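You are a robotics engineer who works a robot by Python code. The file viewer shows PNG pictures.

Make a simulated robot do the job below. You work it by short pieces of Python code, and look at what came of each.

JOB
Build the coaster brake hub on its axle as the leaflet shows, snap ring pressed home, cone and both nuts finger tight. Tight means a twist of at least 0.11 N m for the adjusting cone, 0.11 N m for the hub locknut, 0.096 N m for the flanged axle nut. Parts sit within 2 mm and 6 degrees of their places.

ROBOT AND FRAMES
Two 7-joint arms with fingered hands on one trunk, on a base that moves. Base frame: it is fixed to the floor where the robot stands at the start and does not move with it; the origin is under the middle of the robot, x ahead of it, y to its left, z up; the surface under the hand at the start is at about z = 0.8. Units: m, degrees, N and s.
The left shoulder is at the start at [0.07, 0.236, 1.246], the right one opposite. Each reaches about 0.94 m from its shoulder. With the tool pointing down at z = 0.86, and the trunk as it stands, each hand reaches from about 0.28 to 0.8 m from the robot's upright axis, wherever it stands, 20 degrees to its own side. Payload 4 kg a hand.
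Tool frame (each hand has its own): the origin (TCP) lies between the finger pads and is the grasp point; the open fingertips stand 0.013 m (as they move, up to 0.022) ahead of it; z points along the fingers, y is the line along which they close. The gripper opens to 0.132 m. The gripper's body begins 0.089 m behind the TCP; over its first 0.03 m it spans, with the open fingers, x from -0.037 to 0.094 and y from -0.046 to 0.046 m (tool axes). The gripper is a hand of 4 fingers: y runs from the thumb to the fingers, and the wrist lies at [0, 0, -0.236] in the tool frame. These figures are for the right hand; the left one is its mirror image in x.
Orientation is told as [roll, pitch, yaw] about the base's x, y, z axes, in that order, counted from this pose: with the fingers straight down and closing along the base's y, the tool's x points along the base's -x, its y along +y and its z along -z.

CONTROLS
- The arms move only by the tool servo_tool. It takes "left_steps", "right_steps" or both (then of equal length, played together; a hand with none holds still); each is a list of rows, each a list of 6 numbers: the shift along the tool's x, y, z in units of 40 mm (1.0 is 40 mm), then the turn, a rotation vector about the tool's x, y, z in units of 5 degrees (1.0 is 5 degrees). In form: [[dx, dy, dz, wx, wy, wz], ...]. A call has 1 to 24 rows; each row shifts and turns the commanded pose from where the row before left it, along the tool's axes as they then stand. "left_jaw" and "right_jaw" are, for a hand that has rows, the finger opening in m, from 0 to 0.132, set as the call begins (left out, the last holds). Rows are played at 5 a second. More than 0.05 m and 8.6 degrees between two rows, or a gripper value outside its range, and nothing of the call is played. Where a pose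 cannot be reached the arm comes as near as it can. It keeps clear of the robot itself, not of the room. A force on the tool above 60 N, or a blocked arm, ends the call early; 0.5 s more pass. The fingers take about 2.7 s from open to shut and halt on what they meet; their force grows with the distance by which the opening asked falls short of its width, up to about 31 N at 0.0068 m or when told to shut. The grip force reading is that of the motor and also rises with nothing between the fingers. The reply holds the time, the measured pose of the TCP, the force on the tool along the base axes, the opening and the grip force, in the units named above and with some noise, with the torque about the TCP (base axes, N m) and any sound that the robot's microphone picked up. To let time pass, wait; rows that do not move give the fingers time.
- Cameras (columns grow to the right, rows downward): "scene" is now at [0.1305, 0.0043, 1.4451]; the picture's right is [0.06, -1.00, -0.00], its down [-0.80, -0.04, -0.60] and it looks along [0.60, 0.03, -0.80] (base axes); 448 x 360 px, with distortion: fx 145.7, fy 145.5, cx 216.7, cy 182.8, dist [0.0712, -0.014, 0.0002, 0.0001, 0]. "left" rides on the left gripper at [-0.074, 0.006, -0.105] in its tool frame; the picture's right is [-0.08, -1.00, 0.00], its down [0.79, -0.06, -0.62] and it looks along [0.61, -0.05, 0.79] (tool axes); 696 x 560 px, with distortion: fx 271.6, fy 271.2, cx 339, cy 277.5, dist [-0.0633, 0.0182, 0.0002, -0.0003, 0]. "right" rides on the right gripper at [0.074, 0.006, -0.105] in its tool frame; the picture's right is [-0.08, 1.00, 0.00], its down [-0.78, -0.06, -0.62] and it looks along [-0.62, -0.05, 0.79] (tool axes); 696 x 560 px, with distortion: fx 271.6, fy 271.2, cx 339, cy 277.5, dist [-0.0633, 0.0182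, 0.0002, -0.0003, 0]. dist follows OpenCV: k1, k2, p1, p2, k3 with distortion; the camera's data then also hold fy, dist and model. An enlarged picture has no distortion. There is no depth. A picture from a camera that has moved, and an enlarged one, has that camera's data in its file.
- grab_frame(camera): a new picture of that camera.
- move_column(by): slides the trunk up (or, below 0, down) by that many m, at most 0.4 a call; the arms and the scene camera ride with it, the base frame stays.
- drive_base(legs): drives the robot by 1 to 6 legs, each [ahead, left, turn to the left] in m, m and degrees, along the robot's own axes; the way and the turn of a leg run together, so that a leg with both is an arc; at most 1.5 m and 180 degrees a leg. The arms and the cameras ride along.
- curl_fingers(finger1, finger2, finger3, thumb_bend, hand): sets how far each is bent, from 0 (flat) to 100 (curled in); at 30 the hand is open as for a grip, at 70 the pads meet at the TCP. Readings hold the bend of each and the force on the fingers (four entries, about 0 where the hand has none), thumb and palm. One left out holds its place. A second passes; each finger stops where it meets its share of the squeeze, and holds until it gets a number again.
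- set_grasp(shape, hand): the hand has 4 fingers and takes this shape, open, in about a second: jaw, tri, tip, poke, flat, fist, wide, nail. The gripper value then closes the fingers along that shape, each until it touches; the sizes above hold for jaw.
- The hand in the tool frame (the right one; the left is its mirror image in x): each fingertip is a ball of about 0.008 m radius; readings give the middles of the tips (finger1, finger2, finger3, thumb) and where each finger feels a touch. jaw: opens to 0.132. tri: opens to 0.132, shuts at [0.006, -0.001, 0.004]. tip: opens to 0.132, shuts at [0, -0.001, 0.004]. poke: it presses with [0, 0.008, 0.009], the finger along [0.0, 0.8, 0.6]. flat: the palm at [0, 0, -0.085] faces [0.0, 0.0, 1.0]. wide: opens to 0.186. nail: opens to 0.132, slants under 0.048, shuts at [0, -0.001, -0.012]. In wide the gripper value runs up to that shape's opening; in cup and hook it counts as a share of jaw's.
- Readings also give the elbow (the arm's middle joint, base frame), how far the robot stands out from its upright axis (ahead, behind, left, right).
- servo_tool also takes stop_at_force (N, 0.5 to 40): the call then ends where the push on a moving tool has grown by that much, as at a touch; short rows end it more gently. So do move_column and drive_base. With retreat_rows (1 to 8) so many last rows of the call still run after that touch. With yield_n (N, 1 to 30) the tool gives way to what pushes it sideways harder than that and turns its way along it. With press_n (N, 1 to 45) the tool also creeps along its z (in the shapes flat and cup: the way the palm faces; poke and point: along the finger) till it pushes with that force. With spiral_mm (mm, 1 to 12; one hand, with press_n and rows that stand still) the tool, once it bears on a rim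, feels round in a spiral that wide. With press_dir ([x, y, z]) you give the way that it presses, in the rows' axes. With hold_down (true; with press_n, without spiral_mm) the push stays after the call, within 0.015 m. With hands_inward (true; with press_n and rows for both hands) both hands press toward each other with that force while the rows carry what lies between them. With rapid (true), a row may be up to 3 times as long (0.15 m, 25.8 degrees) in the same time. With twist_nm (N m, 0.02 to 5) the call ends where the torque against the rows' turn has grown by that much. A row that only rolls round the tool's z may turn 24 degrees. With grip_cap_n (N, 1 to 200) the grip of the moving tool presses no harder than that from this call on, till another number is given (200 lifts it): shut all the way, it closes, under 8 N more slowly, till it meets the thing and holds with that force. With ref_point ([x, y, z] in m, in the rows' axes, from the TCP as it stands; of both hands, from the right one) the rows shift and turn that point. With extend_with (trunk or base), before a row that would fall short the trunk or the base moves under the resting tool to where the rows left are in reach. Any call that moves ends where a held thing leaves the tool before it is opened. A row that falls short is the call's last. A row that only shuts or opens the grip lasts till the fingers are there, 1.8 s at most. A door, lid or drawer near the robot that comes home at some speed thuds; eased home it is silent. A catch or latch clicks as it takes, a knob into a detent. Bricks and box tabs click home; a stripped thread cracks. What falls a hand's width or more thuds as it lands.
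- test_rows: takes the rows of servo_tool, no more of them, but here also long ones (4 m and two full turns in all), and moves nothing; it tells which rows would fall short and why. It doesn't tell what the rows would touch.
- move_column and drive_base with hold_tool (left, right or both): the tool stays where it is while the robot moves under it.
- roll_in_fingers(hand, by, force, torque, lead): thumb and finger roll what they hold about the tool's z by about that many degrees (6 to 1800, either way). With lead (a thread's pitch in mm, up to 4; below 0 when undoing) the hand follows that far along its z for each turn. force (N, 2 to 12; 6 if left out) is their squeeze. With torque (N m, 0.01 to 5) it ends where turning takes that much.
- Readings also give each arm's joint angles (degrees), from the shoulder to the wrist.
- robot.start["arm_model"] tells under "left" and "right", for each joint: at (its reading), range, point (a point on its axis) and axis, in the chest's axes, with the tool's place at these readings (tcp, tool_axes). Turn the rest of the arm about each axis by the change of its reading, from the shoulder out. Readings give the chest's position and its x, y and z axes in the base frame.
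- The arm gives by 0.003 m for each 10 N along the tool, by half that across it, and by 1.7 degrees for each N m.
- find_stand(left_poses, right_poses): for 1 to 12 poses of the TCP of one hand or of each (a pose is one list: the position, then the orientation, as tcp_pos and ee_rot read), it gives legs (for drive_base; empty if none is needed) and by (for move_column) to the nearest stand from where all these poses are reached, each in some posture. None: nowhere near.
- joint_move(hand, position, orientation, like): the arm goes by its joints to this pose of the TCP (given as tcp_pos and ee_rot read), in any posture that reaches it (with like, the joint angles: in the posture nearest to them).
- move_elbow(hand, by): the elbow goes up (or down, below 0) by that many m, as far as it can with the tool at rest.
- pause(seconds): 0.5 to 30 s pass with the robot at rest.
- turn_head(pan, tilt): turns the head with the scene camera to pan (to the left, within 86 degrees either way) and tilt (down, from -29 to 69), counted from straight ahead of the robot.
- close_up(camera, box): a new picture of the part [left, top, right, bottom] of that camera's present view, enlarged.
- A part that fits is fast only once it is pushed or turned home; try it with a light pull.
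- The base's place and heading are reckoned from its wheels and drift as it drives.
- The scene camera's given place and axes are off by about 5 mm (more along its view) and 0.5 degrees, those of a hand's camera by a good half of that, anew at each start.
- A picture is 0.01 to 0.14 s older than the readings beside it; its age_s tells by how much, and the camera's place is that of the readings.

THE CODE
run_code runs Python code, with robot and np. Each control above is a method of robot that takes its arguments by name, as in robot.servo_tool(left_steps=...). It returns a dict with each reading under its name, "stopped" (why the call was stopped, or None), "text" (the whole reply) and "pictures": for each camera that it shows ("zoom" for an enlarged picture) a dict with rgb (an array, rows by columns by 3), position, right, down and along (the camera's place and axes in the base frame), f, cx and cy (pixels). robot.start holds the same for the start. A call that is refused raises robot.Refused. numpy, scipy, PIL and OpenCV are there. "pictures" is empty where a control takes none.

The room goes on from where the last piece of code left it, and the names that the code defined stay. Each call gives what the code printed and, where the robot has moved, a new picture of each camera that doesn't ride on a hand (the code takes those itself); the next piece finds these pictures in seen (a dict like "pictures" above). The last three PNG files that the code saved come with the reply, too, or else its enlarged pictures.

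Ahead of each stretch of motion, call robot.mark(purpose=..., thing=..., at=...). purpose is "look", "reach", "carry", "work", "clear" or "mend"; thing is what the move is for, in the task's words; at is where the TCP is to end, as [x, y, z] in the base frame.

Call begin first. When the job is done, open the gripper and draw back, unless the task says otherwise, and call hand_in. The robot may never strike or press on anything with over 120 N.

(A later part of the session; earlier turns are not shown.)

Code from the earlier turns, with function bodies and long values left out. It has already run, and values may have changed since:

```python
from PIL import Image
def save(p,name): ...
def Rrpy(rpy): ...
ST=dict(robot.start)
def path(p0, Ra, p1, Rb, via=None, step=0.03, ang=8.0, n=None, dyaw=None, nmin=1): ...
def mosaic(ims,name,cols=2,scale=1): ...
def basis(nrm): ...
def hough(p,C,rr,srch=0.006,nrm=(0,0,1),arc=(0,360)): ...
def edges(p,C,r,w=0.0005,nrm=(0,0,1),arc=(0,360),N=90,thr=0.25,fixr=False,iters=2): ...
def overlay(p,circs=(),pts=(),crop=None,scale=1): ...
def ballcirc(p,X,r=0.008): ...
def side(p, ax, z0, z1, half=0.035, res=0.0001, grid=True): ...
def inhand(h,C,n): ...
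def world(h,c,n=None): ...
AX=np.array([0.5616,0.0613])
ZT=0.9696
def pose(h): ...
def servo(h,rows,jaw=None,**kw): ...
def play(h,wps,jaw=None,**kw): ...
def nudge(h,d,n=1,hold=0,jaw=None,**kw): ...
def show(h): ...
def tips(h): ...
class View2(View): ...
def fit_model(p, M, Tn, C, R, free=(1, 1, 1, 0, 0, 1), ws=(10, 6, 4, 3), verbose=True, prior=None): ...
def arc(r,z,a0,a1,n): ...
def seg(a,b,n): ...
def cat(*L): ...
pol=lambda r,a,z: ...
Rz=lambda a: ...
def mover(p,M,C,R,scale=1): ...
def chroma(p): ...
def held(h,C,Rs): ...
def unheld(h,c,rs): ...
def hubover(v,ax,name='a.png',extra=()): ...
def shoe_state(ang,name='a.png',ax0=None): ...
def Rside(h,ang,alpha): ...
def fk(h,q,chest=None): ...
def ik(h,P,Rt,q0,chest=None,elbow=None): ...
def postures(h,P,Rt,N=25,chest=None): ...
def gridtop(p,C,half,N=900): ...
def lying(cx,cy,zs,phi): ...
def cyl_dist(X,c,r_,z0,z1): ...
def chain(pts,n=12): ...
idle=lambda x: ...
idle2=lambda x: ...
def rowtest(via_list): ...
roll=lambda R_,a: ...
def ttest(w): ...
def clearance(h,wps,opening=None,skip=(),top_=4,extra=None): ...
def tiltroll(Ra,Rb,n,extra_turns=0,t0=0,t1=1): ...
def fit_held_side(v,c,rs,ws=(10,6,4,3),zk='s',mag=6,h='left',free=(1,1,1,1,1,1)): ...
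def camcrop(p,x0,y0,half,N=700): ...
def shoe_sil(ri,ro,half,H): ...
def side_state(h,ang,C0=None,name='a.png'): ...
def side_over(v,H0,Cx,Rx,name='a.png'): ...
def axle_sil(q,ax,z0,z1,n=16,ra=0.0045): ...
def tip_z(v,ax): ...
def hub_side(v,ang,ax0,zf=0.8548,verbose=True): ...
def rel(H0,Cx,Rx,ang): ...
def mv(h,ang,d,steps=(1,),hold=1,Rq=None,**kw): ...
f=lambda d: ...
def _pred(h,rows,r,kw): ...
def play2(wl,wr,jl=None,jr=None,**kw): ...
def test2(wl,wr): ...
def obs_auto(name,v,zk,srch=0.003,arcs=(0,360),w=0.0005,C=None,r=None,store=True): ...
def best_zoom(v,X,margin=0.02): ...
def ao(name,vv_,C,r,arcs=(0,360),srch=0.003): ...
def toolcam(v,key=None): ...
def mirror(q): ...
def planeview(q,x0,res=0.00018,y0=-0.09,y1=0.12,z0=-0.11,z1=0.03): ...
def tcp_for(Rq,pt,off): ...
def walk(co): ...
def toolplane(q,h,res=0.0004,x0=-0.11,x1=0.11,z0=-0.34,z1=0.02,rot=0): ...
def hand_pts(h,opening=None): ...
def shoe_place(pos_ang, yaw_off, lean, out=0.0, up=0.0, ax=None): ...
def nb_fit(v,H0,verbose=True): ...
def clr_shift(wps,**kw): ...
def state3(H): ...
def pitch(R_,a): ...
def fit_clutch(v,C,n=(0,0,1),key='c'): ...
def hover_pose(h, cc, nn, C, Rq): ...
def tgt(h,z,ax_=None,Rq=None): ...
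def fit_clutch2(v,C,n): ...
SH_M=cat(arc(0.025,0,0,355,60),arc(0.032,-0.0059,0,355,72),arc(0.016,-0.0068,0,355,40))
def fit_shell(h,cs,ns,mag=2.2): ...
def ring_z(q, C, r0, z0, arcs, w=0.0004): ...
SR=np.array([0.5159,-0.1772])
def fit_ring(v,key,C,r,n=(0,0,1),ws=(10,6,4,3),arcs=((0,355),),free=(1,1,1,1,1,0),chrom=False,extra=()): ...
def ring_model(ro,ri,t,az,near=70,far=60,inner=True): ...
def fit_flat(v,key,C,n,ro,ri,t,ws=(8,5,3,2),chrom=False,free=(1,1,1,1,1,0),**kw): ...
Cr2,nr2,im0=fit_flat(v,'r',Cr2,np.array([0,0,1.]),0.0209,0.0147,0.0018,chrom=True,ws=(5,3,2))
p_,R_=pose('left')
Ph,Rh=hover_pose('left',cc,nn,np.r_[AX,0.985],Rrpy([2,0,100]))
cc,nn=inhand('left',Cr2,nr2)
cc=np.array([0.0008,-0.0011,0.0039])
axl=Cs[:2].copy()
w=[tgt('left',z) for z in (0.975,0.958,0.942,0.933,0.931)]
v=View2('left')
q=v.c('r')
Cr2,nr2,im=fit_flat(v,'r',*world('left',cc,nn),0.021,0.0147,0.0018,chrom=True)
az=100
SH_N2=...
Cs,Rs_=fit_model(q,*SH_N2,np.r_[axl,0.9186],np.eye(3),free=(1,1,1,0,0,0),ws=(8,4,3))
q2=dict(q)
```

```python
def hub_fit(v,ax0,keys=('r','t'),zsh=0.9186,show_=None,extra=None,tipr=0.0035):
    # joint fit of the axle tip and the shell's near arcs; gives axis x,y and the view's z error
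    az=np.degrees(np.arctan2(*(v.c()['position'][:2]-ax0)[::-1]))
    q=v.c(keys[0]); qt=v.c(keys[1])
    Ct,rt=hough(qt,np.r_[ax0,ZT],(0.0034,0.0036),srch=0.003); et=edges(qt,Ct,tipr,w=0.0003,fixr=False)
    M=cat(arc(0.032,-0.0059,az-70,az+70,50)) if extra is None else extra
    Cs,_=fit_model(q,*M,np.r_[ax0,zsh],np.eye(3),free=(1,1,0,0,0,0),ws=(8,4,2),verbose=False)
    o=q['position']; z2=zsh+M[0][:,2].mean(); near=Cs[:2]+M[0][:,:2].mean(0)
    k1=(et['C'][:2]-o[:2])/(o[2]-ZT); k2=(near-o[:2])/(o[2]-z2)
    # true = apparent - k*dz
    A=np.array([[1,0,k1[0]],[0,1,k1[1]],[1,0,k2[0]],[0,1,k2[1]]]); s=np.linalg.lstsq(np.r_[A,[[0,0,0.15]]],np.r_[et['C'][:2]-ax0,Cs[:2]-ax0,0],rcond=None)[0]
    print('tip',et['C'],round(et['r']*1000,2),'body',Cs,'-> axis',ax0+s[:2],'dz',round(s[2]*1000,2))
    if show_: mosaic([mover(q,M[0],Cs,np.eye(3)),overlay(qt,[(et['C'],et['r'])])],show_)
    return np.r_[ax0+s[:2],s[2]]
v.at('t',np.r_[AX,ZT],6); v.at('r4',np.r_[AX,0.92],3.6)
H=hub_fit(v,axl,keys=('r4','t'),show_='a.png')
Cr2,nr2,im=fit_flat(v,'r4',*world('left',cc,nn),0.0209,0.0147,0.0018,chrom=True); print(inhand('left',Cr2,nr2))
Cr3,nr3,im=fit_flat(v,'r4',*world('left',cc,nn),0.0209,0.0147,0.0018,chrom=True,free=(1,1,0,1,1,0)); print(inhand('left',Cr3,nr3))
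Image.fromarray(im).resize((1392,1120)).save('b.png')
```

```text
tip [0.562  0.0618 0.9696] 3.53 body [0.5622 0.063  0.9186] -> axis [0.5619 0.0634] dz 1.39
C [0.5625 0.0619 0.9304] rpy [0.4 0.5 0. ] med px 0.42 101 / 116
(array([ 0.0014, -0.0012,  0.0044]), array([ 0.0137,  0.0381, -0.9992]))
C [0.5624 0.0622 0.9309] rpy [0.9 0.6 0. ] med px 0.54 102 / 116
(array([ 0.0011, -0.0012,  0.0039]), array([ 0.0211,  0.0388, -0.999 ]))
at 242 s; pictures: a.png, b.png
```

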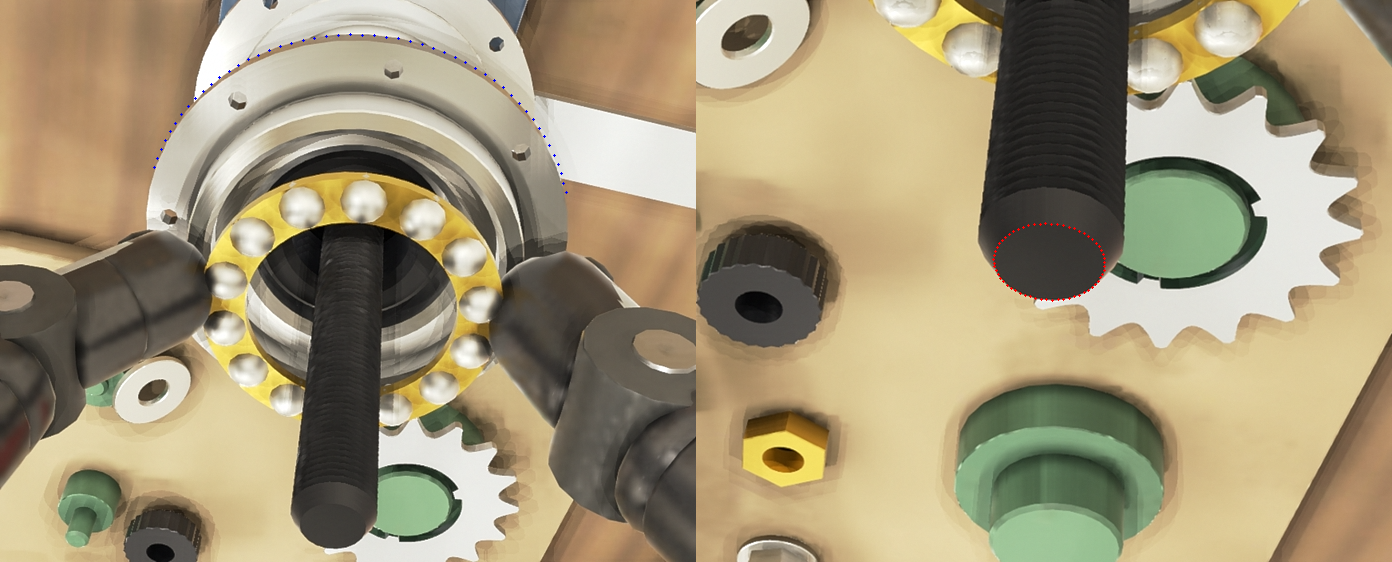

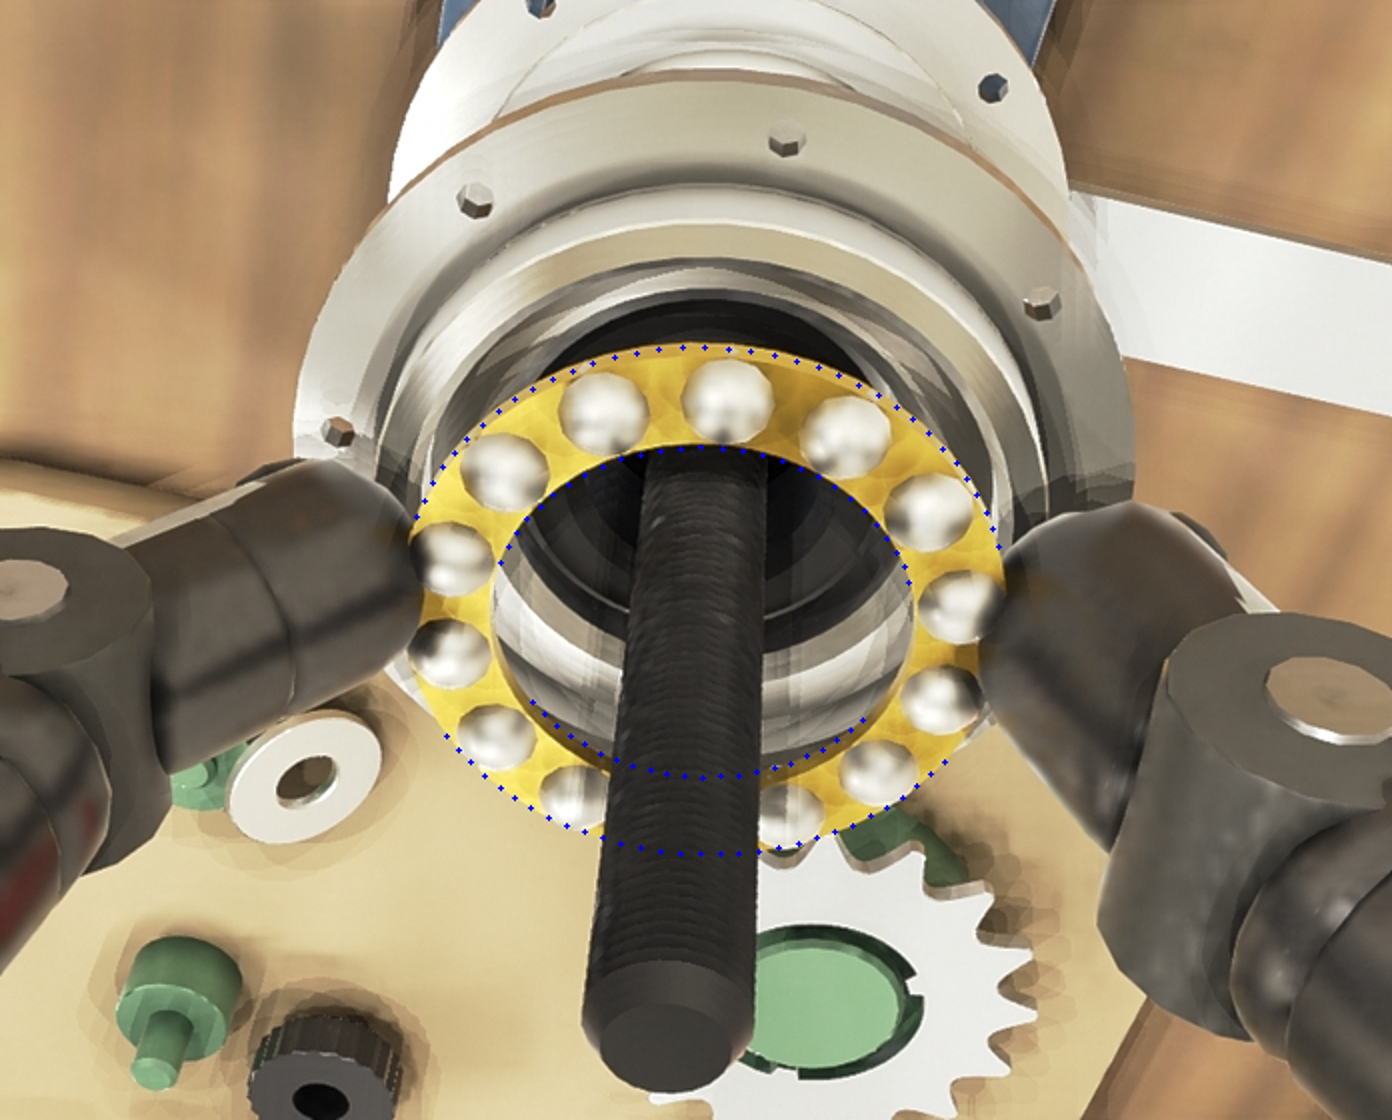

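```python
r=nudge('left',[-0.0001,0.0002,-0.0028],2,hold=2,stop_at_force=2.5); show('left')
r=servo('left',[np.zeros(6)]*3,0.050); show('left')
v=View2('left'); v.at('r',np.r_[AX,0.917],3.4); save(v.z['r'],'a.png'); print([l for l in r['text'].split('\n') if 'sound' in l or 'heard' in l])
```

```text
t 243.2 stop None | pos [0.5606, 0.0638, 0.9331] rot [2.6, 0.3, 100.2] F [-0.3, -0.1, 0.1] M [0.02, 0.01, 0.03] open 0.0384 grip 3.1
   tips [[-0.023, 0.0903, -0.0014], [-0.0002, 0.0269, 0.0044], [0.0229, 0.0945, -0.0057], [-0.0002, -0.0289, 0.0028]] ff [0.1, 2.8, 0.1, 0.0, 2.9, 0.1] q [108.1, 12.8, -118.3, 85.9, -67.1, 21.7, -7.3]
   >> left_touch: [-, [-0.0004, 0.0202, 0.0056], -, [0.0, -0.0206, 0.0038]]
   >> left joints allow a turn about the tool's z of: [180.0, -180.0]
   est [0.561  0.0634 0.9323] [  2.62   0.27 100.21] inn [-0.5  0.5  1.1] [-0.03 -0.03 -0.02]
t 245.1 stop None | pos [0.5606, 0.0638, 0.9332] rot [2.6, 0.3, 100.2] F [-0.6, -0.4, 0.0] M [0.01, 0.01, -0.01] open 0.0491 grip 0.1
   tips [[-0.0225, 0.099, -0.0093], [-0.001, 0.0326, 0.0047], [0.0235, 0.1003, -0.0101], [0.0003, -0.0342, 0.0021]] ff [0.1, 0.0, 0.1, 0.0, 0.0, 0.0] q [108.1, 12.8, -118.3, 85.9, -67.1, 21.7, -7.3]
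   >> left joints allow a turn about the tool's z of: [180.0, -180.0]
   est [0.561  0.0634 0.9323] [  2.62   0.27 100.21] inn [-0.4  0.4  0.9] [-0.02 -0.02 -0.01]
[]
at 245 s; pictures: scene, a.png
```

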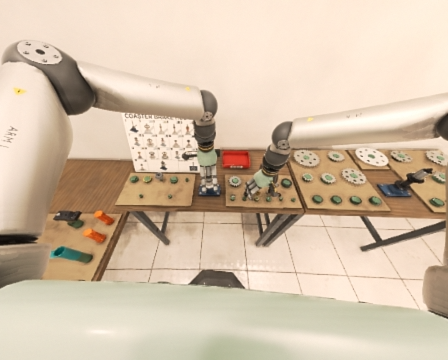

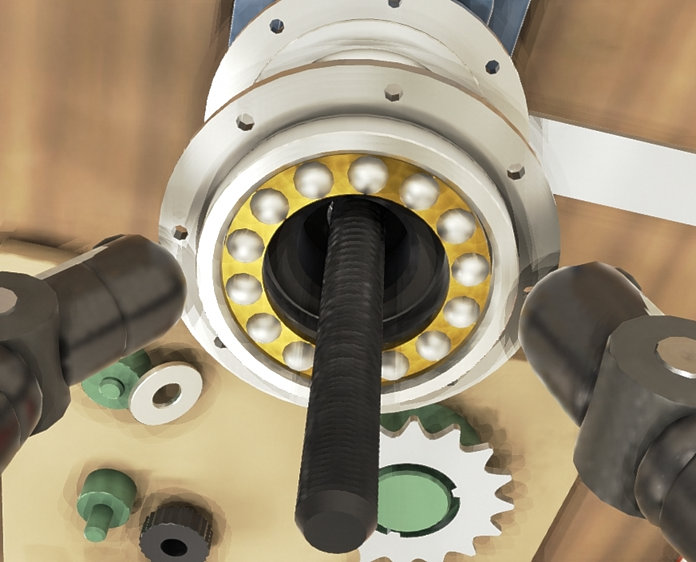

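```python
q=v.c('r'); M=cat(arc(0.0147,0,20,180,40),arc(0.0209,0,215,260,10),arc(0.0209,0,300,345,10))
Cq,Rq=fit_model(chroma(q),*M,np.r_[0.5622,0.0622,0.9175],np.eye(3),free=(1,1,1,1,1,0),ws=(8,5,3))
DR=np.array([0.6062,0.3284]); Rd=Rrpy([2,0,92])
robot.mark(purpose='reach',thing='driver',at=[0.6062,0.3284,0.857])
p_,R_=pose('left')
w=[(p_+[0,0.001,0.010],R_)]+path(p_+[0,0.001,0.010],R_,np.r_[DR+[-0.001,0],0.882],Rd,via=[[0.556,0.10,0.965],[0.585,0.24,0.95],[0.603,0.322,0.91]],n=13); clearance('left',w,top_=4)
r=play('left',w+[w[-1]]); show('left')
vD=View2('left'); vD.at('d',np.r_[DR,0.85],3.8); q=vD.c('d')
Ch,rh=hough(q,np.r_[DR,0.857],(0.0168,0.0175),srch=0.003); e=edges(q,Ch,rh,w=0.0004); print(e['C'],e['r'],e['n'])
mosaic([overlay(q,[(e['C'],e['r'])]),gridtop(q,e['C'],0.024,N=560)],'a.png')
```

```text
C [0.5622 0.0612 0.916 ] rpy [-2.3 -0.7  0. ] med px 0.12 60 / 60
clear: [('hubrim', np.float64(12.1), 0, 'ttip'), ('driver', np.float64(15.9), 13, 'ttip'), ('hubshell', np.float64(16.5), 0, 'ttip'), ('axle', np.float64(19.8), 0, 'ttip')]
t 249.2 stop None | pos [0.6043, 0.328, 0.8814] rot [2.1, 0.3, 91.9] F [-0.3, 0.4, -0.4] M [0.01, -0.01, 0.04] open 0.0491 grip 0.0
   tips [[-0.0225, 0.099, -0.0093], [-0.001, 0.0326, 0.0047], [0.0235, 0.1003, -0.0101], [0.0003, -0.0342, 0.0021]] ff [0.0, 0.0, 0.0, 0.0, 0.1, 0.0] q [104.1, 36.6, -127.0, 76.5, -66.0, 18.8, -48.4]
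   >> left joints allow a turn about the tool's z of: [130.0, -230.0]
   est [0.6046 0.3281 0.8816] [ 2.07  0.21 91.93] inn [-0.9 -0.4 -0.6] [-0.3   0.09 -0.1 ]
[0.6057 0.3291 0.857 ] 0.01722466440001432 75
at 249 s; pictures: scene, a.png
```

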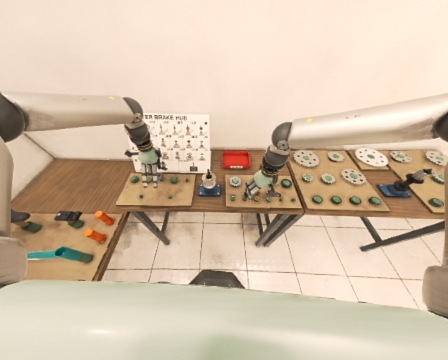

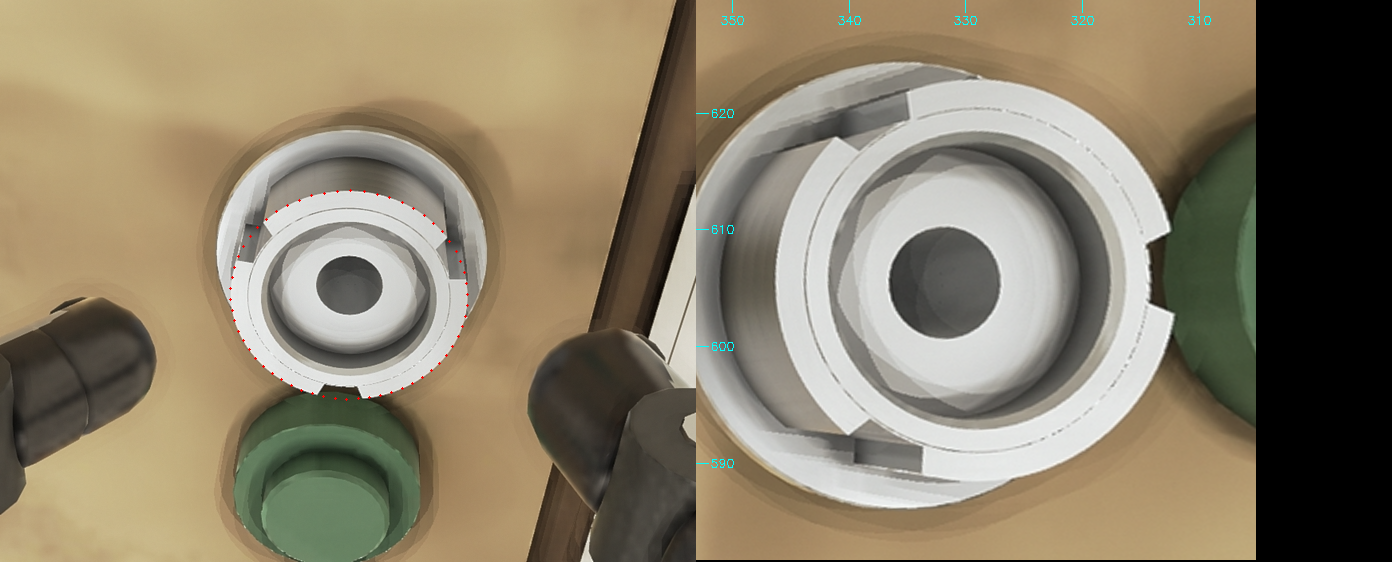

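```python
Cd=e['C'].copy(); circs=[]
for nm,r0,dz,arcs in [('chamf top',0.0129,0,[(0,360)]),('cup top',0.0119,-0.001,[(0,360)]),('bore',0.00495,-0.005,[(0,360)]),('flange',0.021,-0.013,[(45,135)])]:
    r1,z1,m,n=ring_z(q,Cd,r0,Cd[2]+dz,arcs,w=0.0005); print(nm,round(r1*1000,2),round((z1-Cd[2])*1000,2),round(m,3),n); circs.append((np.r_[Cd[:2],z1],r1))
DRV_M=cat(*[arc(0.0172,0,a+15,a+105,22) for a in (32,152,272)],arc(circs[0][1],circs[0][0][2]-Cd[2],0,355,40),arc(circs[2][1],circs[2][0][2]-Cd[2],0,355,30),arc(circs[3][1],circs[3][0][2]-Cd[2],40,140,24),
          *[seg(pol(0.0153,a,0),pol(0.0169,a,0),4) for a in (20.3,43.7,140.3,163.7,260.3,283.7)])
Pg=tcp_for(Rd,Cd+[0,0,-0.0042],[0,-0.0012,0.0045])
r=play('left',[(Pg+[0,0,0.012],Rd),(Pg+[0,0,0.003],Rd),(Pg,Rd),(Pg,Rd)]); show('left')
v=View2('left'); v.at('d',Cd-[0,0,0.004],3.5); q=v.c('d')
Cd2,Rd2=fit_model(q,*DRV_M,Cd,np.eye(3),free=(1,1,1,1,1,1),ws=(12,8,4,3)); print(held('left',Cd2,Rd2))
q2=dict(q); q2['rgb']=mover(q,DRV_M[0],Cd2,Rd2); T_=tips('left'); mosaic([overlay(q2,[ballcirc(q,T_[1]),ballcirc(q,T_[3],0.009)],scale=1.5)],'a.png',cols=1)
```

```text
chamf top 12.77 0.09 0.014 180
cup top 11.98 -0.75 0.014 135
bore 4.96 -4.93 0.017 180
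flange 21.03 -12.12 0.02 45
t 250.1 stop None | pos [0.6055, 0.3278, 0.858] rot [1.7, -0.2, 91.9] F [-0.6, -0.3, 0.3] M [-0.01, 0.02, -0.01] open 0.0491 grip 0.0
   tips [[-0.0225, 0.099, -0.0093], [-0.001, 0.0326, 0.0047], [0.0235, 0.1003, -0.0101], [0.0003, -0.0342, 0.0021]] ff [0.0, 0.0, 0.1, 0.1, 0.1, 0.0] q [101.4, 36.2, -127.1, 75.7, -63.9, 16.9, -48.1]
   >> left joints allow a turn about the tool's z of: [130.0, -230.0]
   est [0.6049 0.3286 0.8576] [ 1.89 -0.07 91.96] inn [ 0.9 -1.3  0.7] [ 0.21 -0.29 -0.1 ]
C [0.6056 0.3292 0.8569] rpy [-0.1  0.1  0.3] med px 0.03 184 / 184
(array([-0.0007, -0.0005,  0.0005]), array([[ 0.0287, -0.9996, -0.004 ],
       [-0.9991, -0.0288,  0.0308],
       [-0.0309,  0.0031, -0.9995]]))
at 250 s; pictures: scene, a.png
```

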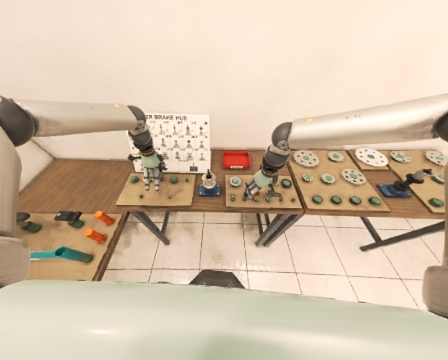

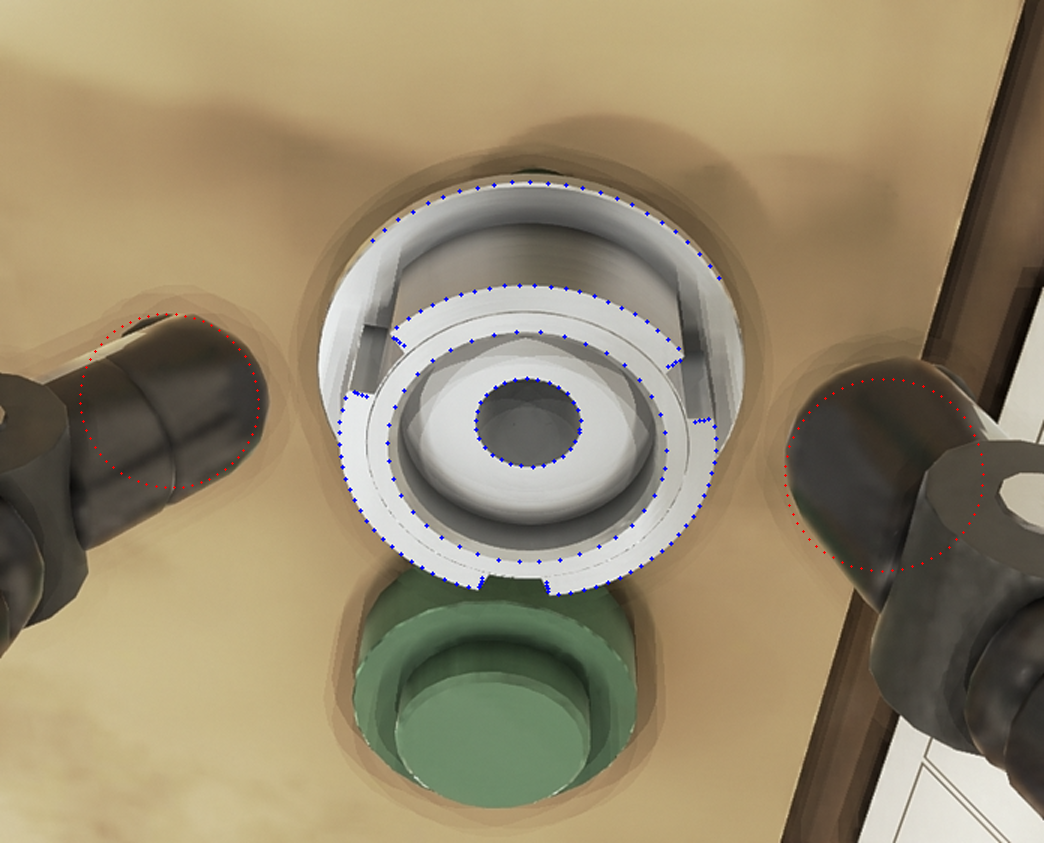

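```python
r=servo('left',[[-0.0007/0.04,0.0003/0.04,-0.0007/0.04,0,0,0],np.zeros(6),np.zeros(6)],0.026,grip_cap_n=6.5); show('left')
if ST['left_grasp_force']<4: r=servo('left',[np.zeros(6)]*3); show('left')
robot.mark(purpose='carry',thing='driver',at=[0.5616,0.0613,0.936])
p_,R_=pose('left')
r=play('left',[(p_+[0,0,z],R_) for z in (0.004,0.011,0.022,0.036)]); show('left')
cd,rd=np.array([0,-0.001,0.0012]),R_.T
def fit_drv(cd,rd,h='left',mag=3.5):
    v=View2(h); C,Rr=unheld(h,cd,rd); v.at('d',C-[0,0,0.004],mag); q=v.c('d')
    C,Rr=fit_model(q,*DRV_M,C,Rr,free=(1,1,1,1,1,1),ws=(12,8,4,3)); cd,rd=held(h,C,Rr); print('in hand',cd*1000,rd[:,2])
    return v,cd,rd,mover(q,DRV_M[0],C,Rr)
v,cd,rd,im=fit_drv(cd,rd); mosaic([im,v.full],'a.png')
```

```text
t 251.2 stop None | pos [0.6053, 0.3296, 0.8598] rot [1.7, -0.2, 91.9] F [0.3, -0.1, 0.6] M [-0.02, -0.03, 0.0] open 0.0324 grip 6.5
   tips [[-0.0229, 0.098, -0.0079], [0.0, 0.0239, 0.0056], [0.0233, 0.098, -0.0085], [0.0, -0.0258, 0.0022]] ff [0.0, 1.3, 0.0, 0.0, 1.4, 0.0] q [101.6, 36.5, -127.1, 76.0, -64.0, 16.8, -48.1]
   >> left_touch: [-, [0.0004, 0.0172, 0.0054], -, [0.0001, -0.0184, 0.0037]]
   >> left joints allow a turn about the tool's z of: [130.0, -230.0]
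   est [0.6049 0.3293 0.8585] [ 1.79 -0.15 91.94] inn [0.5 0.4 1.6] [ 0.08 -0.13 -0.06]
t 252.5 stop None | pos [0.6038, 0.3294, 0.8943] rot [1.6, -0.1, 91.9] F [0.1, 0.2, -1.6] M [0.0, -0.01, 0.01] open 0.0325 grip 7.3
   tips [[-0.0232, 0.0826, 0.0004], [-0.0004, 0.0223, 0.0047], [0.0224, 0.0847, 0.0017], [-0.0003, -0.0248, 0.0029]] ff [0.1, 5.0, 0.0, 0.0, 5.0, 0.0] q [105.4, 37.4, -126.1, 77.8, -67.6, 18.1, -48.4]
   >> left_touch: [-, [0.0005, 0.0171, 0.0046], -, [0.0, -0.0188, 0.0037]]
   >> left joints allow a turn about the tool's z of: [130.0, -230.0]
   est [0.6047 0.3293 0.8945] [ 1.73 -0.13 91.93] inn [-1.1  0.1 -0.2] [-0.04 -0.19 -0.04]
C [0.6061 0.3287 0.893 ] rpy [ 0.5 -0.3  0.6] med px 0.04 174 / 184
in hand [ 0.7198 -1.4517  1.6006] [ 0.006   0.0351 -0.9994]
at 252 s; pictures: scene, a.png
```

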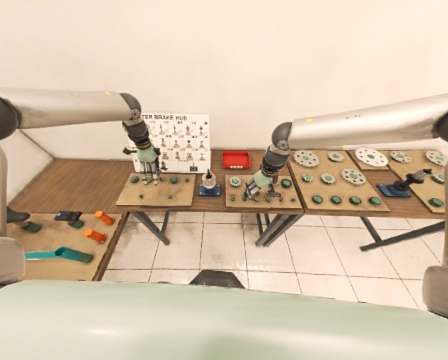

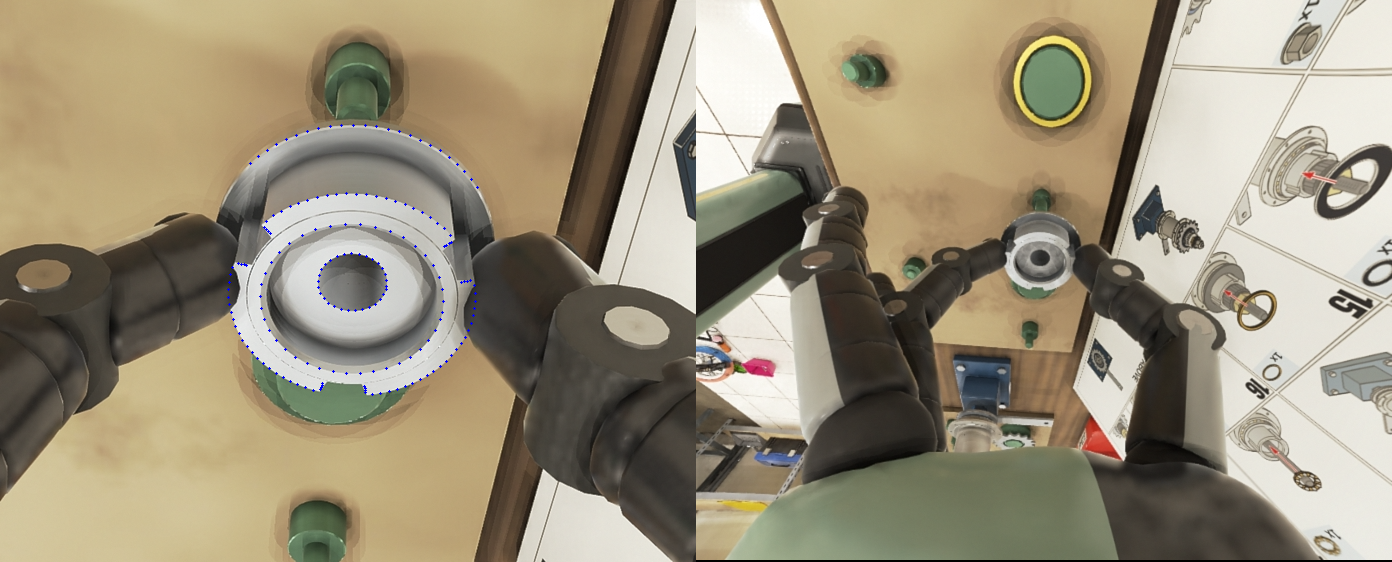

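```python
v.at('h',np.r_[AX,0.86],6); Image.fromarray(side(v.c('h'),AX,0.82,0.92,half=0.05,res=0.00012)).save('b.png')
p_,R_=pose('left'); cc,nn=cd,rd[:,2]
Ph,Rh=hover_pose('left',cc,nn,np.r_[0.5618,0.0618,ZT+0.037+0.014],R_)
w=path(p_,R_,Ph,Rh,via=[[0.595,0.28,0.96],[0.572,0.14,1.028],Ph+[0,0.015,0.004]],n=12); clearance('left',w,top_=3)
r=play('left',w+[w[-1]]); show('left')
v,cd,rd,im=fit_drv(cd,rd); cc,nn=cd,rd[:,2]
v.at('s',np.r_[AX,0.922],3.6); q=v.c('s'); az=92
SH_N3=cat(arc(0.025,0,az-110,az+110,50),arc(0.032,-0.0059,az-110,az+110,60),arc(0.0147,-0.0011,az-80,az+80,30),*axle_sil(q,AX,0.925-0.9186,0.945-0.9186))
Cs,Rs_=fit_model(q,*SH_N3,np.r_[AX,0.9186],np.eye(3),free=(1,1,0,0,0,0),ws=(10,5,3,2))
mosaic([im,mover(q,SH_N3[0],Cs,Rs_)],'a.png')
```

```text
clear: [('driver', np.float64(39.1), 0, 'ttip'), ('axle', np.float64(42.8), 11, 'ttip'), ('leaflet', np.float64(74.8), 0, 'thumb')]
t 256.3 stop None | pos [0.5609, 0.0627, 1.0223] rot [2.1, 0.5, 92.0] F [-1.0, 0.0, -1.2] M [0.02, 0.01, 0.03] open 0.0312 grip 6.5
   tips [[-0.0228, 0.0772, 0.0038], [-0.0004, 0.0223, 0.0047], [0.0224, 0.0847, 0.0017], [-0.0003, -0.0248, 0.0029]] ff [0.0, 4.7, 0.0, 0.1, 4.9, 0.0] q [118.3, 12.6, -117.8, 87.1, -70.3, 30.5, -15.3]
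   >> left_touch: [-, [0.0014, 0.0162, 0.0052], -, [-0.0001, -0.0181, 0.004]]
   >> left joints allow a turn about the tool's z of: [170.0, -190.0]
   est [0.5608 0.0626 1.0223] [ 2.07  0.46 91.98] inn [0.5 0.2 0.1] [-0.16  0.09  0.08]
C [0.5634 0.0619 1.0205] rpy [0.2 0.9 0.9] med px 0.04 171 / 184
in hand [ 0.7964 -1.6878  1.8777] [ 0.0127  0.0203 -0.9997]
C [0.5625 0.0628 0.9186] rpy [0. 0. 0.] med px 0.42 149 / 172
at 256 s; pictures: scene, b.png, a.png
```

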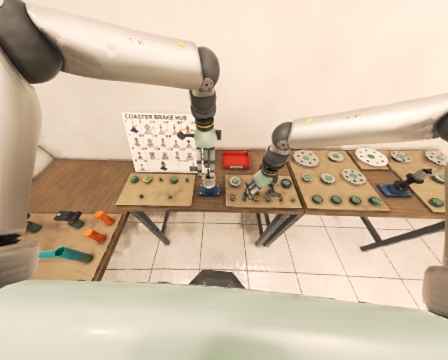

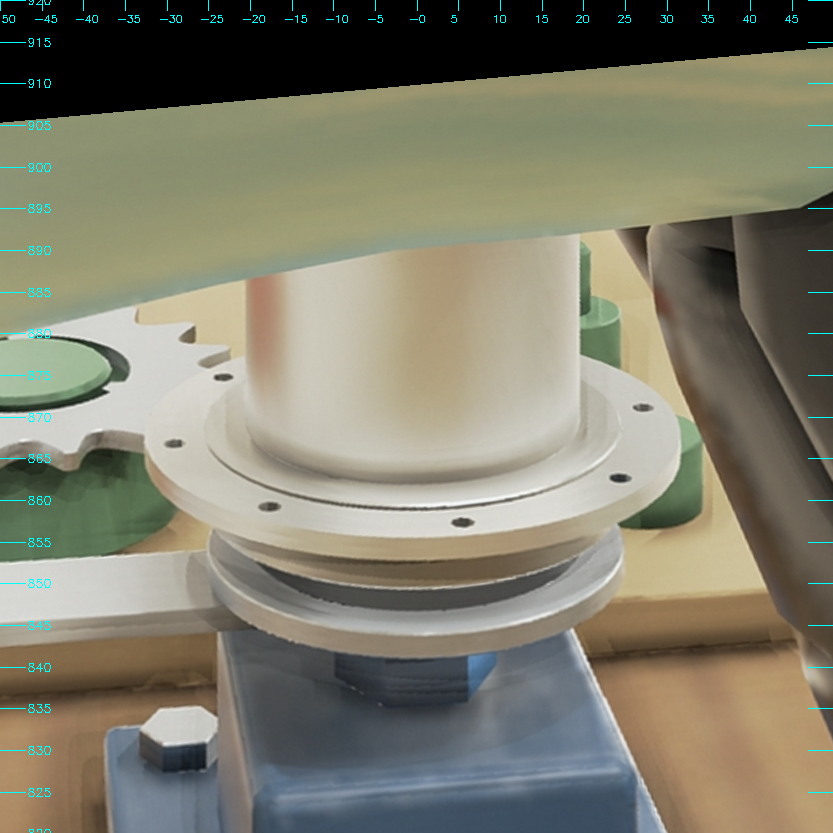

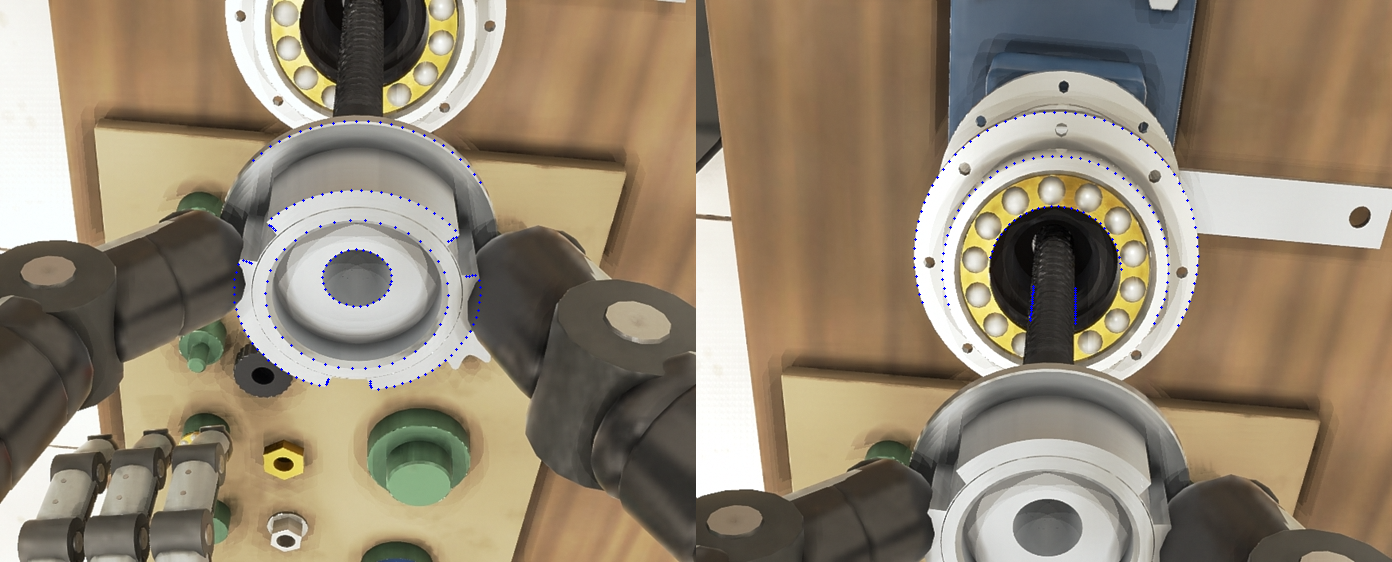

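```python
axl=np.array([0.5623,0.0625])
Pq,Rq=hover_pose('left',cc,nn,np.r_[axl,1.0],pose('left')[1])
r=play('left',[tgt('left',z,Rq=Rq) for z in (1.016,1.012)])
r=play('left',[tgt('left',z,Rq=Rq) for z in (1.009,1.006,1.003,0.999,0.994,0.988)],stop_at_force=3); show('left')
v,cd,rd,im=fit_drv(cd,rd); mosaic([im,v.full],'a.png')
```

```text
t 258.8 stop None | pos [0.5607, 0.0635, 0.9891] rot [1.2, 0.4, 92.0] F [-0.8, 0.1, -2.3] M [0.0, 0.04, -0.01] open 0.0312 grip 6.5
   tips [[-0.0228, 0.0772, 0.0038], [-0.0004, 0.0223, 0.0047], [0.0224, 0.0847, 0.0017], [-0.0003, -0.0248, 0.0029]] ff [0.0, 5.1, 0.0, 0.1, 4.8, 0.0] q [115.7, 13.0, -119.2, 89.0, -67.1, 26.4, -13.3]
   >> left_touch: [-, [0.0013, 0.0163, 0.004], -, [-0.0005, -0.0184, 0.004]]
   >> left joints allow a turn about the tool's z of: [170.0, -190.0]
   est [0.5606 0.0633 0.9897] [ 1.18  0.61 92.  ] inn [ 0.1  0.2 -0.8] [0.32 0.05 0.  ]
C [0.5624 0.0624 0.9877] rpy [-0.5  0.3  1. ] med px 0.04 169 / 184
in hand [ 0.8165 -1.6489  1.9163] [ 0.0011  0.0155 -0.9999]
at 259 s; pictures: scene, a.png
```

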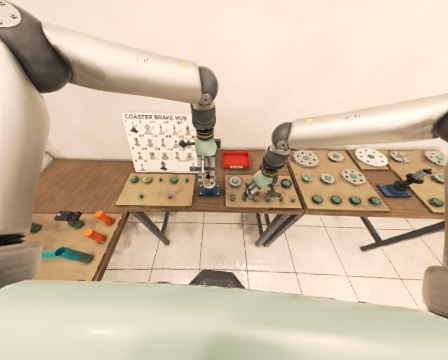

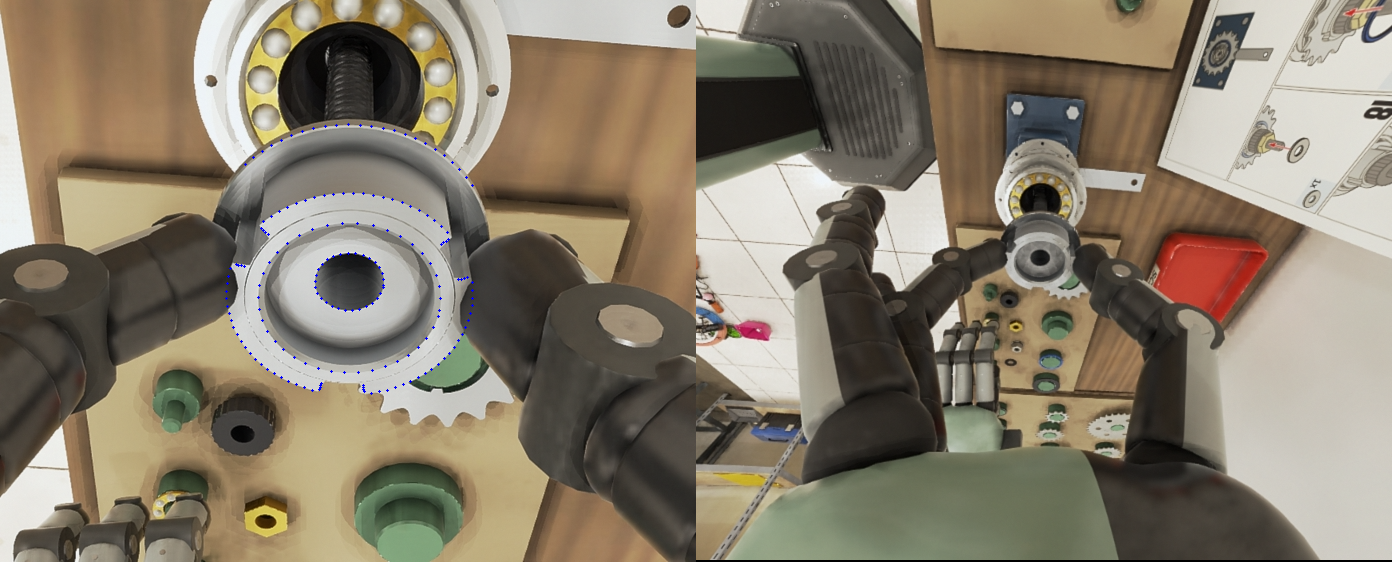

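```python
axl=np.array([0.5622,0.0622]); cc=cd
r=play('left',[tgt('left',z) for z in (0.978,0.966,0.954,0.946,0.941,0.938,0.936,0.934,0.9325)]+[tgt('left',0.9325)]*2,stop_at_force=3.2); show('left')
v,cd,rd,im=fit_drv(cd,rd); v.at('t',np.r_[AX,ZT],6); qt=v.c('t'); Ct,rt=hough(qt,np.r_[axl,ZT],(0.0034,0.0036),srch=0.003); et=edges(qt,Ct,0.0035,w=0.0003); print('tip',et['C'],et['r'],et['n'])
mosaic([im,v.full],'a.png')
```

```text
t 262.0 stop None | pos [0.5609, 0.0627, 0.935] rot [1.1, 0.5, 92.0] F [-1.1, 0.0, 1.7] M [0.01, 0.0, 0.0] open 0.0313 grip 6.7
   tips [[-0.0228, 0.0772, 0.0038], [-0.0004, 0.0223, 0.0047], [0.0224, 0.0847, 0.0017], [-0.0003, -0.0248, 0.0029]] ff [0.0, 6.0, 0.0, 0.1, 4.8, 0.0] q [110.1, 12.5, -120.8, 88.1, -64.0, 21.4, -12.9]
   >> left_touch: [-, [0.0001, 0.0171, 0.0058], -, [-0.0002, -0.0175, 0.0036]]
   >> left joints allow a turn about the tool's z of: [170.0, -190.0]
   est [0.5606 0.0629 0.9346] [ 1.16  0.55 91.98] inn [ 0.3 -0.3  0.6] [ 0.08 -0.09  0.02]
C [0.5622 0.063  0.9349] rpy [1.7 0.4 0.9] med px 0.66 139 / 184
in hand [-0.1754 -1.2766  0.0165] [ 0.0386  0.0135 -0.9992]
tip [0.5619 0.063  0.9696] 0.003503906565907121 48
at 262 s; pictures: scene, a.png
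```

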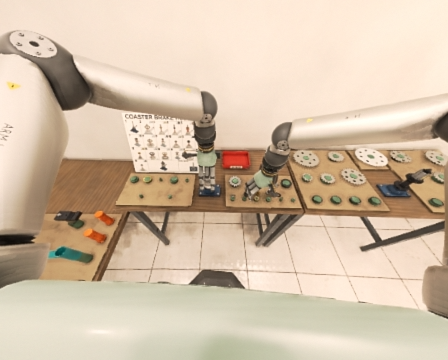

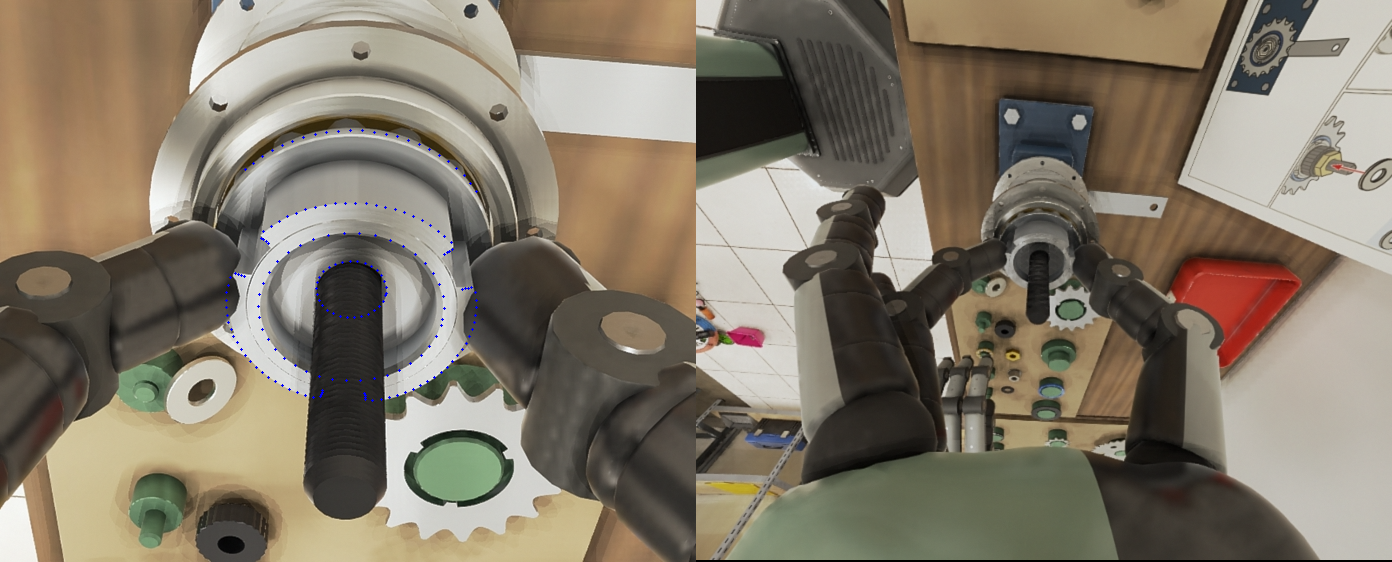

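```python
robot.mark(purpose='clear',thing='driver',at=[0.60,0.39,0.93])
r=servo('left',[np.zeros(6)],0.048); show('left')
DRV_M2=cat(arc(0.0172,0,47,137,24),arc(0.0172,0,167,240,18),arc(0.0172,0,304,377,18),arc(0.01277,0.0001,-40,224,40),arc(0.02103,-0.0121,40,140,24),*[seg(pol(0.0153,a,0),pol(0.0169,a,0),4) for a in (20.3,43.7,140.3,163.7)])
v=View2('left'); v.at('d',np.r_[AX,0.93],4); q=v.c('d')
Cd,Rd_=fit_model(q,*DRV_M2,np.r_[axl,0.9343],Rz(0.9),free=(1,1,1,1,1,1),ws=(8,4,3,2))
v.at('t',np.r_[AX,ZT],6); qt=v.c('t'); Ct,rt=hough(qt,np.r_[axl,ZT],(0.0034,0.0036),srch=0.003); et=edges(qt,Ct,0.0035,w=0.0003); print('tip',et['C'],et['r'],et['n'])
vS=View2('right'); vS.at('r',np.r_[SR,0.823],5); vS.at('cone',np.array([0.541,-0.1278,0.818]),5); vS.at('nuts',np.array([0.556,-0.214,0.815]),4); vS.at('aw',np.array([0.524,-0.058,0.818]),5);vS.at('kw',np.array([0.5505,-0.294,0.809]),5)
mosaic([mover(q,DRV_M2[0],Cd,Rd_),vS.z['r'],vS.z['cone'],vS.z['nuts']],'a.png')
```

```text
t 263.7 stop None | pos [0.5613, 0.062, 0.9348] rot [1.1, 0.4, 92.0] F [0.4, 0.1, 0.3] M [0.0, -0.03, -0.01] open 0.0479 grip 0.0
   tips [[-0.0237, 0.0989, -0.0092], [0.0004, 0.0319, 0.0047], [0.0235, 0.1012, -0.0111], [0.0001, -0.0328, 0.0045]] ff [0.1, 0.0, 0.0, 0.1, 0.0, 0.0] q [110.0, 12.5, -120.8, 88.2, -64.0, 21.3, -12.8]
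   >> left joints allow a turn about the tool's z of: [170.0, -190.0]
   est [0.561  0.0627 0.9349] [ 1.14  0.49 92.  ] inn [ 0.4 -0.8 -0.2] [ 0.13 -0.06  0.  ]
C [0.5626 0.0617 0.9341] rpy [ 0.2 -0.1  1.1] med px 0.03 128 / 140
tip [0.5623 0.062  0.9696] 0.0035258587048424047 51
at 264 s; pictures: scene, a.png
```

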